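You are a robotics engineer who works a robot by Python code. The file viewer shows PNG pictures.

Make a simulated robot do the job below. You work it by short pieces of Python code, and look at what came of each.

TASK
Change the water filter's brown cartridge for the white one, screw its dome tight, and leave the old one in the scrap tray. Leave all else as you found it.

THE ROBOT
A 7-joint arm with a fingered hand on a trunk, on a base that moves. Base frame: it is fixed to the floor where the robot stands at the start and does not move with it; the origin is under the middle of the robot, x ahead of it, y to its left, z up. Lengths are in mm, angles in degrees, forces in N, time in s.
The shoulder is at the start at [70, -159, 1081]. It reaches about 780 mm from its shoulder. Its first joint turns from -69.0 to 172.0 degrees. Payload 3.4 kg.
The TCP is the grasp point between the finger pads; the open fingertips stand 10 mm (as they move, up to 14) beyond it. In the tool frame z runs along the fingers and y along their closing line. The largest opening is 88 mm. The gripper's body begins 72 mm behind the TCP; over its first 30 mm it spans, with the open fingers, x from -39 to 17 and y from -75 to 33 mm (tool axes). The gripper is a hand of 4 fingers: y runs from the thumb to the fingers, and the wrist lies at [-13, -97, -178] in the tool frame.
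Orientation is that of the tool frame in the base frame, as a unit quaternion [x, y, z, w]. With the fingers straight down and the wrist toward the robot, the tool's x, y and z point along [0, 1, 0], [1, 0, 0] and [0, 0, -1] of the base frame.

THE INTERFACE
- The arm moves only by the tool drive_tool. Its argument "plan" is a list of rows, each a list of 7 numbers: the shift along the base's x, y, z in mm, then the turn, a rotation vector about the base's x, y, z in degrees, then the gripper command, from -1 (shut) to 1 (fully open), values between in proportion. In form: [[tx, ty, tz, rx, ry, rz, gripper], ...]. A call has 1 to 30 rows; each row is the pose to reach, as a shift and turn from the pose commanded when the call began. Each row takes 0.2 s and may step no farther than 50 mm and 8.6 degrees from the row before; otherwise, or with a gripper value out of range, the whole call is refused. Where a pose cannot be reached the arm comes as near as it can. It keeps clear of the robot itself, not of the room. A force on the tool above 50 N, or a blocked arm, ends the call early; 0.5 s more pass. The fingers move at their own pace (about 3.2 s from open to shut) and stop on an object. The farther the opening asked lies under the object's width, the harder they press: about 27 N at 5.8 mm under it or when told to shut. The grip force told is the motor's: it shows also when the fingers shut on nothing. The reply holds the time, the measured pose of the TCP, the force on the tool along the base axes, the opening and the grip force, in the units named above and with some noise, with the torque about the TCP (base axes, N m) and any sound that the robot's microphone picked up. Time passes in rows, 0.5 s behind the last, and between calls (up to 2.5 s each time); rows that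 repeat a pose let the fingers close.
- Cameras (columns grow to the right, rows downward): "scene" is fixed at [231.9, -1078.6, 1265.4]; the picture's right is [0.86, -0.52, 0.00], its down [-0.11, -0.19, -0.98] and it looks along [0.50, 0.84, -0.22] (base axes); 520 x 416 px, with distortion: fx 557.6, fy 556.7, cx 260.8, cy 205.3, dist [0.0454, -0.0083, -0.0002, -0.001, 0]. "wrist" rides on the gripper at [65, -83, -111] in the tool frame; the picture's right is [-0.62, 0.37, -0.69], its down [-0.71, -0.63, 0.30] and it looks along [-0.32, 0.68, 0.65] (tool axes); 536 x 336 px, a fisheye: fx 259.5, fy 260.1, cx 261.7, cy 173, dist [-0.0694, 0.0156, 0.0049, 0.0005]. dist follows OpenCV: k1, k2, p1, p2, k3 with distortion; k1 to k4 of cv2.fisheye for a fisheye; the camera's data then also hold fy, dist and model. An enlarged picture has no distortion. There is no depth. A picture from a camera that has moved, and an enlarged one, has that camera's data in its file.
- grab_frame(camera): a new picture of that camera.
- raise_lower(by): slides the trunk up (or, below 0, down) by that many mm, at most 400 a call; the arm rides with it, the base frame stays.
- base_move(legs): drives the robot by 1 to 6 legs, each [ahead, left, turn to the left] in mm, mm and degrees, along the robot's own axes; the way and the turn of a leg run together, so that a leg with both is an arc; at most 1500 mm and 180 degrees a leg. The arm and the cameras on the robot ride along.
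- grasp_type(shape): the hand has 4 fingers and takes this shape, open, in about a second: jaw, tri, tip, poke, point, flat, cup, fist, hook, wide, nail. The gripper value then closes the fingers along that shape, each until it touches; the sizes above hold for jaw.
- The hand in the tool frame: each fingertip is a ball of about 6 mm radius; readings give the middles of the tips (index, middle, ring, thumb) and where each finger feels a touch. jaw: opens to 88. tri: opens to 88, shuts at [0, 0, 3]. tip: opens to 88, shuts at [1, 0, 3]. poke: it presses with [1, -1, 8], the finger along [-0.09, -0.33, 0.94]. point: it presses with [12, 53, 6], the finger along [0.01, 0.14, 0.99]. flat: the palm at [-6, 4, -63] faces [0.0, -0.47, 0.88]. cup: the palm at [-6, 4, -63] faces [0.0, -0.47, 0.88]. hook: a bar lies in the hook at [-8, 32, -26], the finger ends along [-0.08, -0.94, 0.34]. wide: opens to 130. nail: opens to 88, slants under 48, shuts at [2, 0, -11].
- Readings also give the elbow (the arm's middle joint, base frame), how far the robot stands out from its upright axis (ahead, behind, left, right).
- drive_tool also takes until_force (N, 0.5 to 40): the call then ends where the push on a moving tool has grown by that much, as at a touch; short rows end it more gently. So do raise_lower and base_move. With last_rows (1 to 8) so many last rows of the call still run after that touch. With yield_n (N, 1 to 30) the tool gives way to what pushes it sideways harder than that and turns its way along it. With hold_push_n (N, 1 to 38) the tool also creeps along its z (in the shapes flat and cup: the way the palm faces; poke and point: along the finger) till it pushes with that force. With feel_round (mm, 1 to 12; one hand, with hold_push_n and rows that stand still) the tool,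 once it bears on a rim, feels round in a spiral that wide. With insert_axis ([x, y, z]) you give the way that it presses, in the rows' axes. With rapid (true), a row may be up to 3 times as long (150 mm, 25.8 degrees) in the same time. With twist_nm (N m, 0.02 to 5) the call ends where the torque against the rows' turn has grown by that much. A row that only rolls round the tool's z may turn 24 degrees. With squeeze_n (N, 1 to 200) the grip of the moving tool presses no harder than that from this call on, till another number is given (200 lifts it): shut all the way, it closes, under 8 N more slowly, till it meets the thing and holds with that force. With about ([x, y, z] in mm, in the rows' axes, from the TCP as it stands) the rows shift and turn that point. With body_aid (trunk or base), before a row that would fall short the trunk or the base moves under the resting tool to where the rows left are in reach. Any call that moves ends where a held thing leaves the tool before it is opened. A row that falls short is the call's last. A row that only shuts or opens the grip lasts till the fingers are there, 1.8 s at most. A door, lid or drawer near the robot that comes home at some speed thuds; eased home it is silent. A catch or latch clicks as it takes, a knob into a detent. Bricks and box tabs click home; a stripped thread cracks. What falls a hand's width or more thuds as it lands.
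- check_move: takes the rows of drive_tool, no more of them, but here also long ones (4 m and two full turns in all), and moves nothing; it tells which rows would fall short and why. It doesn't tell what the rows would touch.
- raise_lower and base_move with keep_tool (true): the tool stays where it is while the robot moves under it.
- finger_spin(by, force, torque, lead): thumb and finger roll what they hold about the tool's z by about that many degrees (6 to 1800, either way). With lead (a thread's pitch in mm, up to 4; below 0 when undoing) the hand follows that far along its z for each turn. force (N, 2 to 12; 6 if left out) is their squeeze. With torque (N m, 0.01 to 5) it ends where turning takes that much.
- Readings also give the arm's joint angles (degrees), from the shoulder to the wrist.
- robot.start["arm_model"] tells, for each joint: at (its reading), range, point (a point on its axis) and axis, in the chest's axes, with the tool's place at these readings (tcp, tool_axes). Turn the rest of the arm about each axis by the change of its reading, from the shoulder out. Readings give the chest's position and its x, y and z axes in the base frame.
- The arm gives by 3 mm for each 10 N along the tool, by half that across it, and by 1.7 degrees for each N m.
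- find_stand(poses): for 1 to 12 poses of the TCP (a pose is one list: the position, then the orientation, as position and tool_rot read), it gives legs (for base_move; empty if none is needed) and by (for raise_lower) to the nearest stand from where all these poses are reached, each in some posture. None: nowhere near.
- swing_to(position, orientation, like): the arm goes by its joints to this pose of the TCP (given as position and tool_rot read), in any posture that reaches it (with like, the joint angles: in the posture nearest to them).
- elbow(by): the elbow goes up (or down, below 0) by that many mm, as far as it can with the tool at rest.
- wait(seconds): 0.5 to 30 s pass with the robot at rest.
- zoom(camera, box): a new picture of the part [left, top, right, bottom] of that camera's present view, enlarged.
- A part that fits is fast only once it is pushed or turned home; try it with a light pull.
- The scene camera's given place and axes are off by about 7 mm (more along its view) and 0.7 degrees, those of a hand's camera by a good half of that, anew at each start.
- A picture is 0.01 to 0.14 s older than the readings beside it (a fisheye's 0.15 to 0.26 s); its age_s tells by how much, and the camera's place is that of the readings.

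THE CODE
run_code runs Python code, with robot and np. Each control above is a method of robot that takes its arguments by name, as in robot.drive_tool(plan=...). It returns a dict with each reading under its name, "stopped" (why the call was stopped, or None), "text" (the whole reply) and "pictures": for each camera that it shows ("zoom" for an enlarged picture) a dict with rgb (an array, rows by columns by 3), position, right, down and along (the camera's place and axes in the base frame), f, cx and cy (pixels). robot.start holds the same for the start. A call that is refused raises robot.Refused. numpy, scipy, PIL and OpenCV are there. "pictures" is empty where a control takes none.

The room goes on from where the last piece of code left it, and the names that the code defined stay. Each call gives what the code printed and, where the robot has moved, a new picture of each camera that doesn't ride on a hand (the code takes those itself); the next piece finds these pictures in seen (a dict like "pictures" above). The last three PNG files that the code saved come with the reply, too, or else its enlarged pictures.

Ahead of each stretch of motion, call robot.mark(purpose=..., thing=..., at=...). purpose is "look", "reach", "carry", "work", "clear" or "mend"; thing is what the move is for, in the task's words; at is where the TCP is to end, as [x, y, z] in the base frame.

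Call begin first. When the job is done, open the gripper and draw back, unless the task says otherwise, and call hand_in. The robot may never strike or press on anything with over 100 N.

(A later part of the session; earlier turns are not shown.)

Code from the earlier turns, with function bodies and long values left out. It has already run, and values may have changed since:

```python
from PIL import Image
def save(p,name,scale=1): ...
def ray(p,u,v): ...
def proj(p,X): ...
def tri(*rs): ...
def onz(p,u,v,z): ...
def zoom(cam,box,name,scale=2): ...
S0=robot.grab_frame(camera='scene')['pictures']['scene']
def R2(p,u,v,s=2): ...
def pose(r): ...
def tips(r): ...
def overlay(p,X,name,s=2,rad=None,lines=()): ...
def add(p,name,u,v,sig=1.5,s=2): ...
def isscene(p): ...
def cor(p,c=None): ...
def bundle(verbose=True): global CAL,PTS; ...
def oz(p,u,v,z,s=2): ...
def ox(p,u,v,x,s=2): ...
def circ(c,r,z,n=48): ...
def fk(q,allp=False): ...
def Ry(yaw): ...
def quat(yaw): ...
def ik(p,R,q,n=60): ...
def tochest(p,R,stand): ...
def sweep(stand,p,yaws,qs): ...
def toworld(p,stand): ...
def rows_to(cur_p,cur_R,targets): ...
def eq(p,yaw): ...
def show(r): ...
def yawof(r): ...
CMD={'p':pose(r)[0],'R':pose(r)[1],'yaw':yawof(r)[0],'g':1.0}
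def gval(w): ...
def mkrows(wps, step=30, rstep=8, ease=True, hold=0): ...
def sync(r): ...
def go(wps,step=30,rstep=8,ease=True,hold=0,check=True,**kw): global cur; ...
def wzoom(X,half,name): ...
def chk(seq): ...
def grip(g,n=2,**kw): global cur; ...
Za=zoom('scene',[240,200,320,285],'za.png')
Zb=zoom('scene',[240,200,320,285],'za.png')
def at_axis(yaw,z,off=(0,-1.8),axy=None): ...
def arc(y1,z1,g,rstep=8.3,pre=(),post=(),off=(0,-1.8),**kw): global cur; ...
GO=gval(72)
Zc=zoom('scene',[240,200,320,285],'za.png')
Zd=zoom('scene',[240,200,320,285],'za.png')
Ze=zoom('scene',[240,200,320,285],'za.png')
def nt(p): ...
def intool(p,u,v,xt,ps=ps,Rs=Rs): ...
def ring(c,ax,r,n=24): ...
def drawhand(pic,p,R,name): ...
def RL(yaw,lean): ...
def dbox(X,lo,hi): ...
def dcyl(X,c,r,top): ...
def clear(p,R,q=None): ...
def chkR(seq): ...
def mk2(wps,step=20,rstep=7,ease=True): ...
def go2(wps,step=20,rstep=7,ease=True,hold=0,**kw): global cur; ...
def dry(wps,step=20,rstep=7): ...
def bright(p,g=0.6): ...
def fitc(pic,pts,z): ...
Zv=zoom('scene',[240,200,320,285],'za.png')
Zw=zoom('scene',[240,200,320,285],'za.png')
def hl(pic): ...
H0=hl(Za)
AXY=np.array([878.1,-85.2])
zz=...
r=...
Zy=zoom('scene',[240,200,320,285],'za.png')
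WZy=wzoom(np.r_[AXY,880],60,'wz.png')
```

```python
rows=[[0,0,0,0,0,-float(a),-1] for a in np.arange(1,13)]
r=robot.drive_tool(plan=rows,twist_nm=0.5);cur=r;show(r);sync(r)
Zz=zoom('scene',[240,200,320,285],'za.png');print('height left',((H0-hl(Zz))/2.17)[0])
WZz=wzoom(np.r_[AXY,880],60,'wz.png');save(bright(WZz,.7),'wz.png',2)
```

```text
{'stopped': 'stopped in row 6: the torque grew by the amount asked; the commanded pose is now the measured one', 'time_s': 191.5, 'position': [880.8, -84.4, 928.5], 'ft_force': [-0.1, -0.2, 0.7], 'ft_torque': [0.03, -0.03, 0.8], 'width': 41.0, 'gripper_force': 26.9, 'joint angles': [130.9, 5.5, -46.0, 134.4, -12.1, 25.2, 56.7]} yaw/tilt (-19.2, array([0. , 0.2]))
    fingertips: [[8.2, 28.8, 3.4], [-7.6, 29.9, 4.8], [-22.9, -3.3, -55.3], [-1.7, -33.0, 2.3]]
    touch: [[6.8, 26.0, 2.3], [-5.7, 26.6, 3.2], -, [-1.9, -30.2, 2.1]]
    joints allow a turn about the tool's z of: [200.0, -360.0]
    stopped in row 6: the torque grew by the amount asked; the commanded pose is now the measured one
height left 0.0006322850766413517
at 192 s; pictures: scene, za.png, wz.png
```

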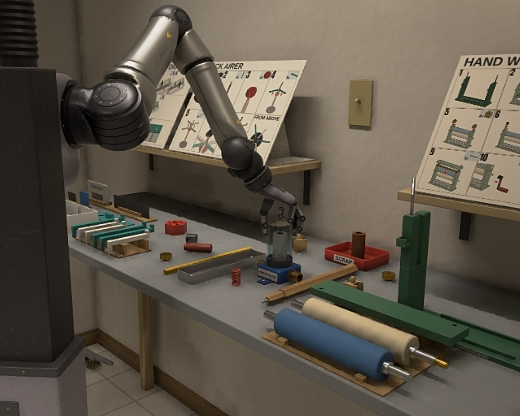

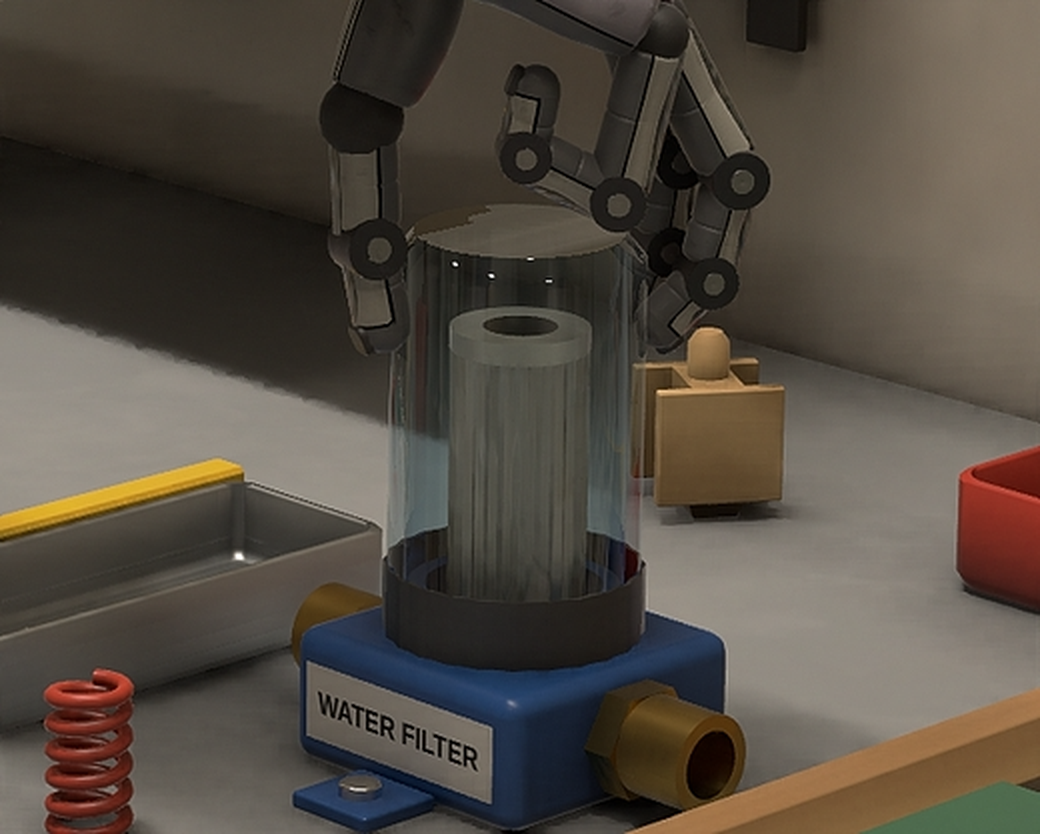

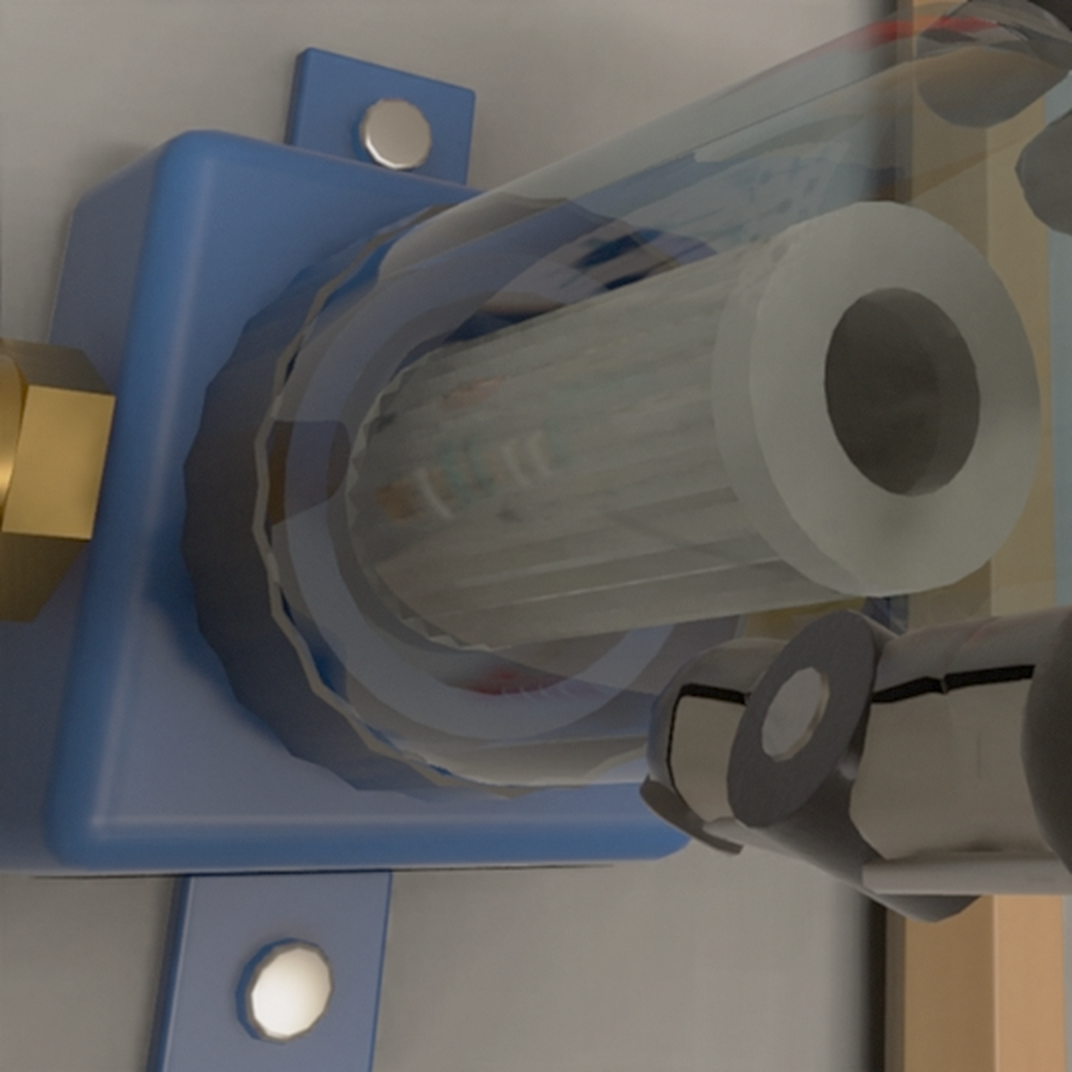

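```python
CMD['lean']=0
x,y=CMD['p'][:2]
for end in [([845,-75,1040],25),([860,-75,1040],30),([875,-80,1030],30),([880,-85,1010],10)]:
    wp=[([x,y,968],-12,0,1),(end[0],end[1],0,1)]
    t=robot.check_move(plan=mk2(wp,20,7)[0])['text'].split('\n')[0];print(end,t)
    if 'every row' in t: break
robot.mark(purpose='clear',thing="water filter's dome",at=end[0])
r=grip(gval(78),1)
r=go2(wp,20,7)
S1=robot.grab_frame(camera='scene')['pictures']['scene']
Image.fromarray(np.vstack([S0['rgb'][170:410],S1['rgb'][170:410]]).astype(np.uint8)).resize((1040,960),Image.LANCZOS).save('cmp.png')
ZA=zoom('scene',[240,200,320,285],'za.png');print('height vs original',((H0-hl(ZA))/2.17)[0])
ZB=zoom('scene',[230,195,400,315],'zb.png')
```

```text
([845, -75, 1040], 25) every row is in reach
{'stopped': None, 'time_s': 193.1, 'position': [881.0, -83.2, 929.6], 'ft_force': [-0.3, -0.5, 0.1], 'ft_torque': [-0.01, 0.02, 0.04], 'width': 75.7, 'gripper_force': 0.1, 'joint angles': [130.8, 5.2, -45.8, 134.2, -11.2, 24.1, 57.3]} yaw/tilt (-20.5, array([-0.1,  0.2]))
    mean force: [0.07, 0.0, -0.13]
    fingertips: [[8.2, 45.0, 4.4], [-8.0, 46.0, 2.6], [-20.9, -5.8, -47.0], [-0.5, -46.2, 2.0]]
    joints allow a turn about the tool's z of: [200.0, -360.0]
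{'stopped': None, 'time_s': 195.8, 'position': [843.5, -74.8, 1040.0], 'ft_force': [-0.3, 1.2, -0.4], 'ft_torque': [-0.01, 0.0, -0.05], 'width': 81.3, 'gripper_force': 0.1, 'joint angles': [169.6, 5.4, -62.8, 142.3, -77.3, 25.2, 53.4]} yaw/tilt (23.8, array([-0.1,  0.1]))
    fingertips: [[7.9, 50.4, 2.7], [-8.1, 49.8, 3.3], [-21.0, -6.5, -45.5], [0.4, -50.5, 1.9]]
    joints allow a turn about the tool's z of: [10.0, -240.0]
height vs original 7.237856418784511e-05
at 199 s; pictures: scene, cmp.png, za.png, zb.png
```

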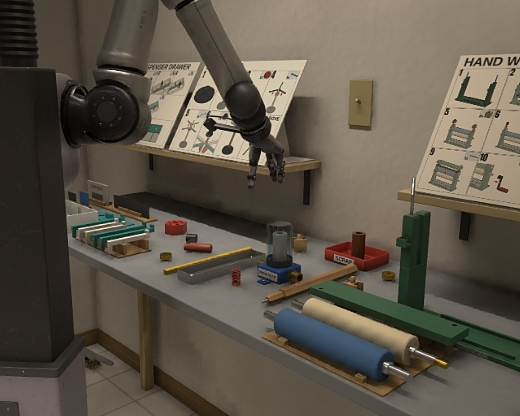

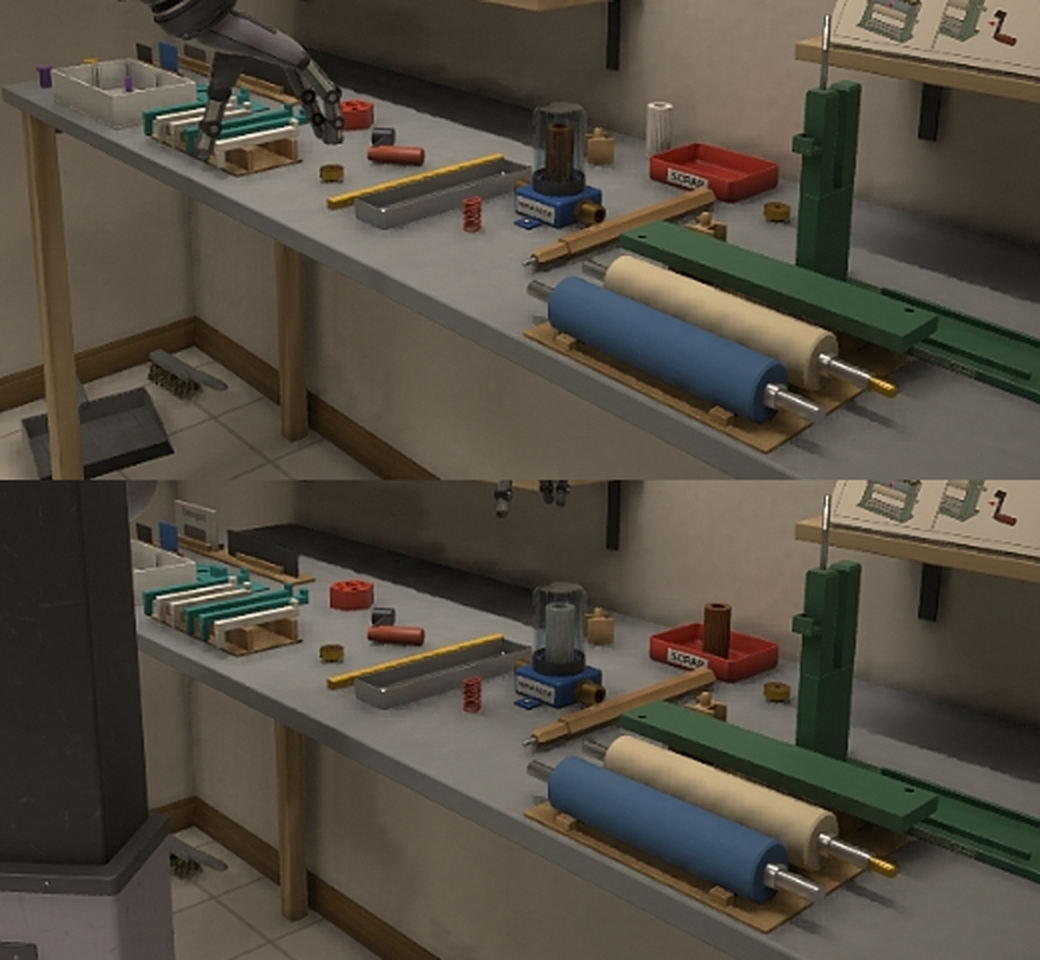

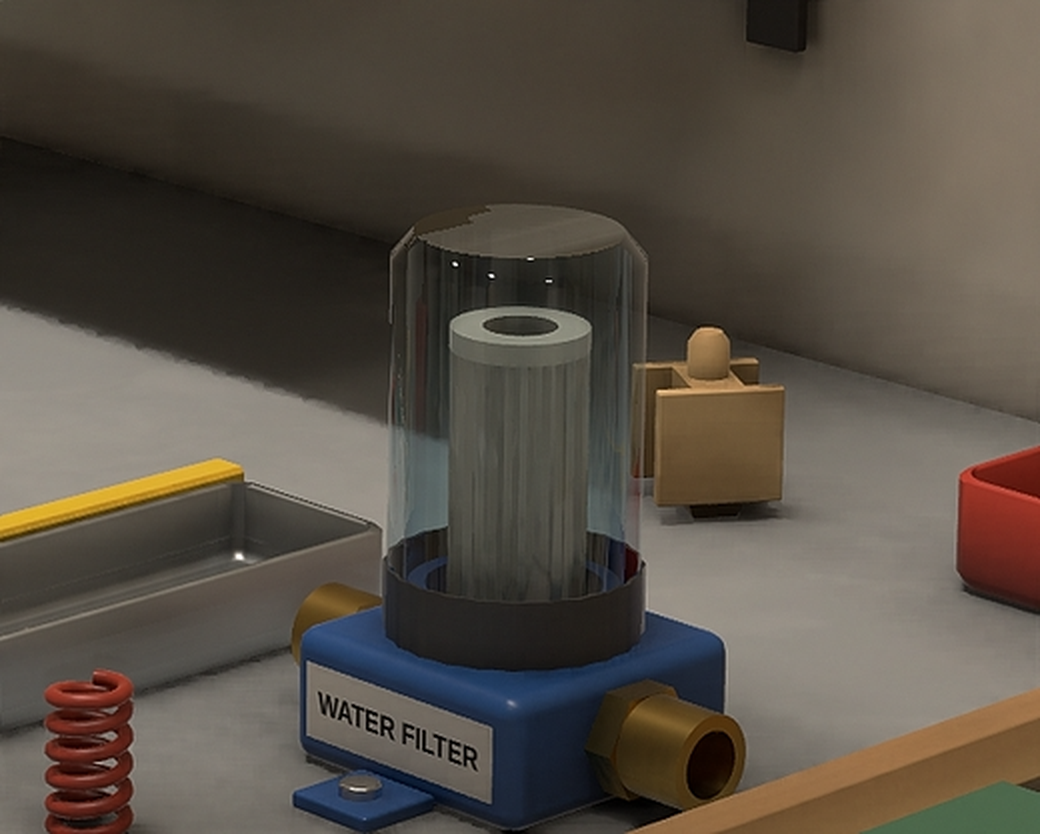

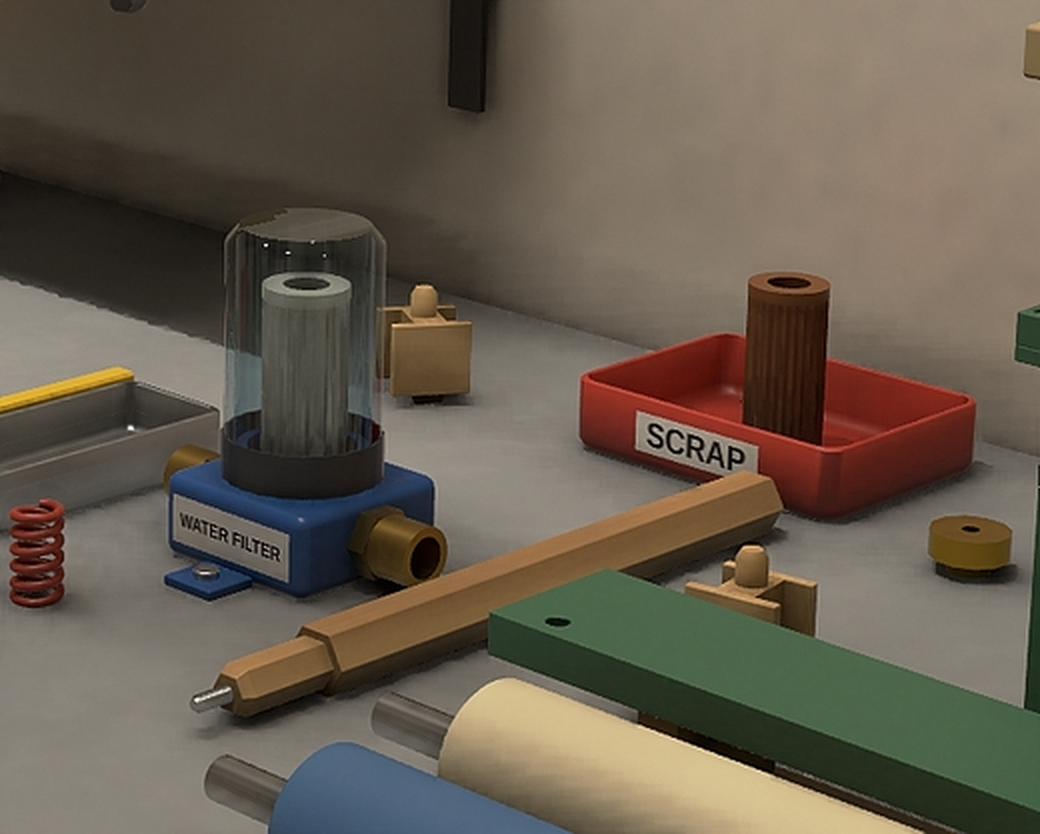

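Request:
hand_in()

```text
Handed in.
```

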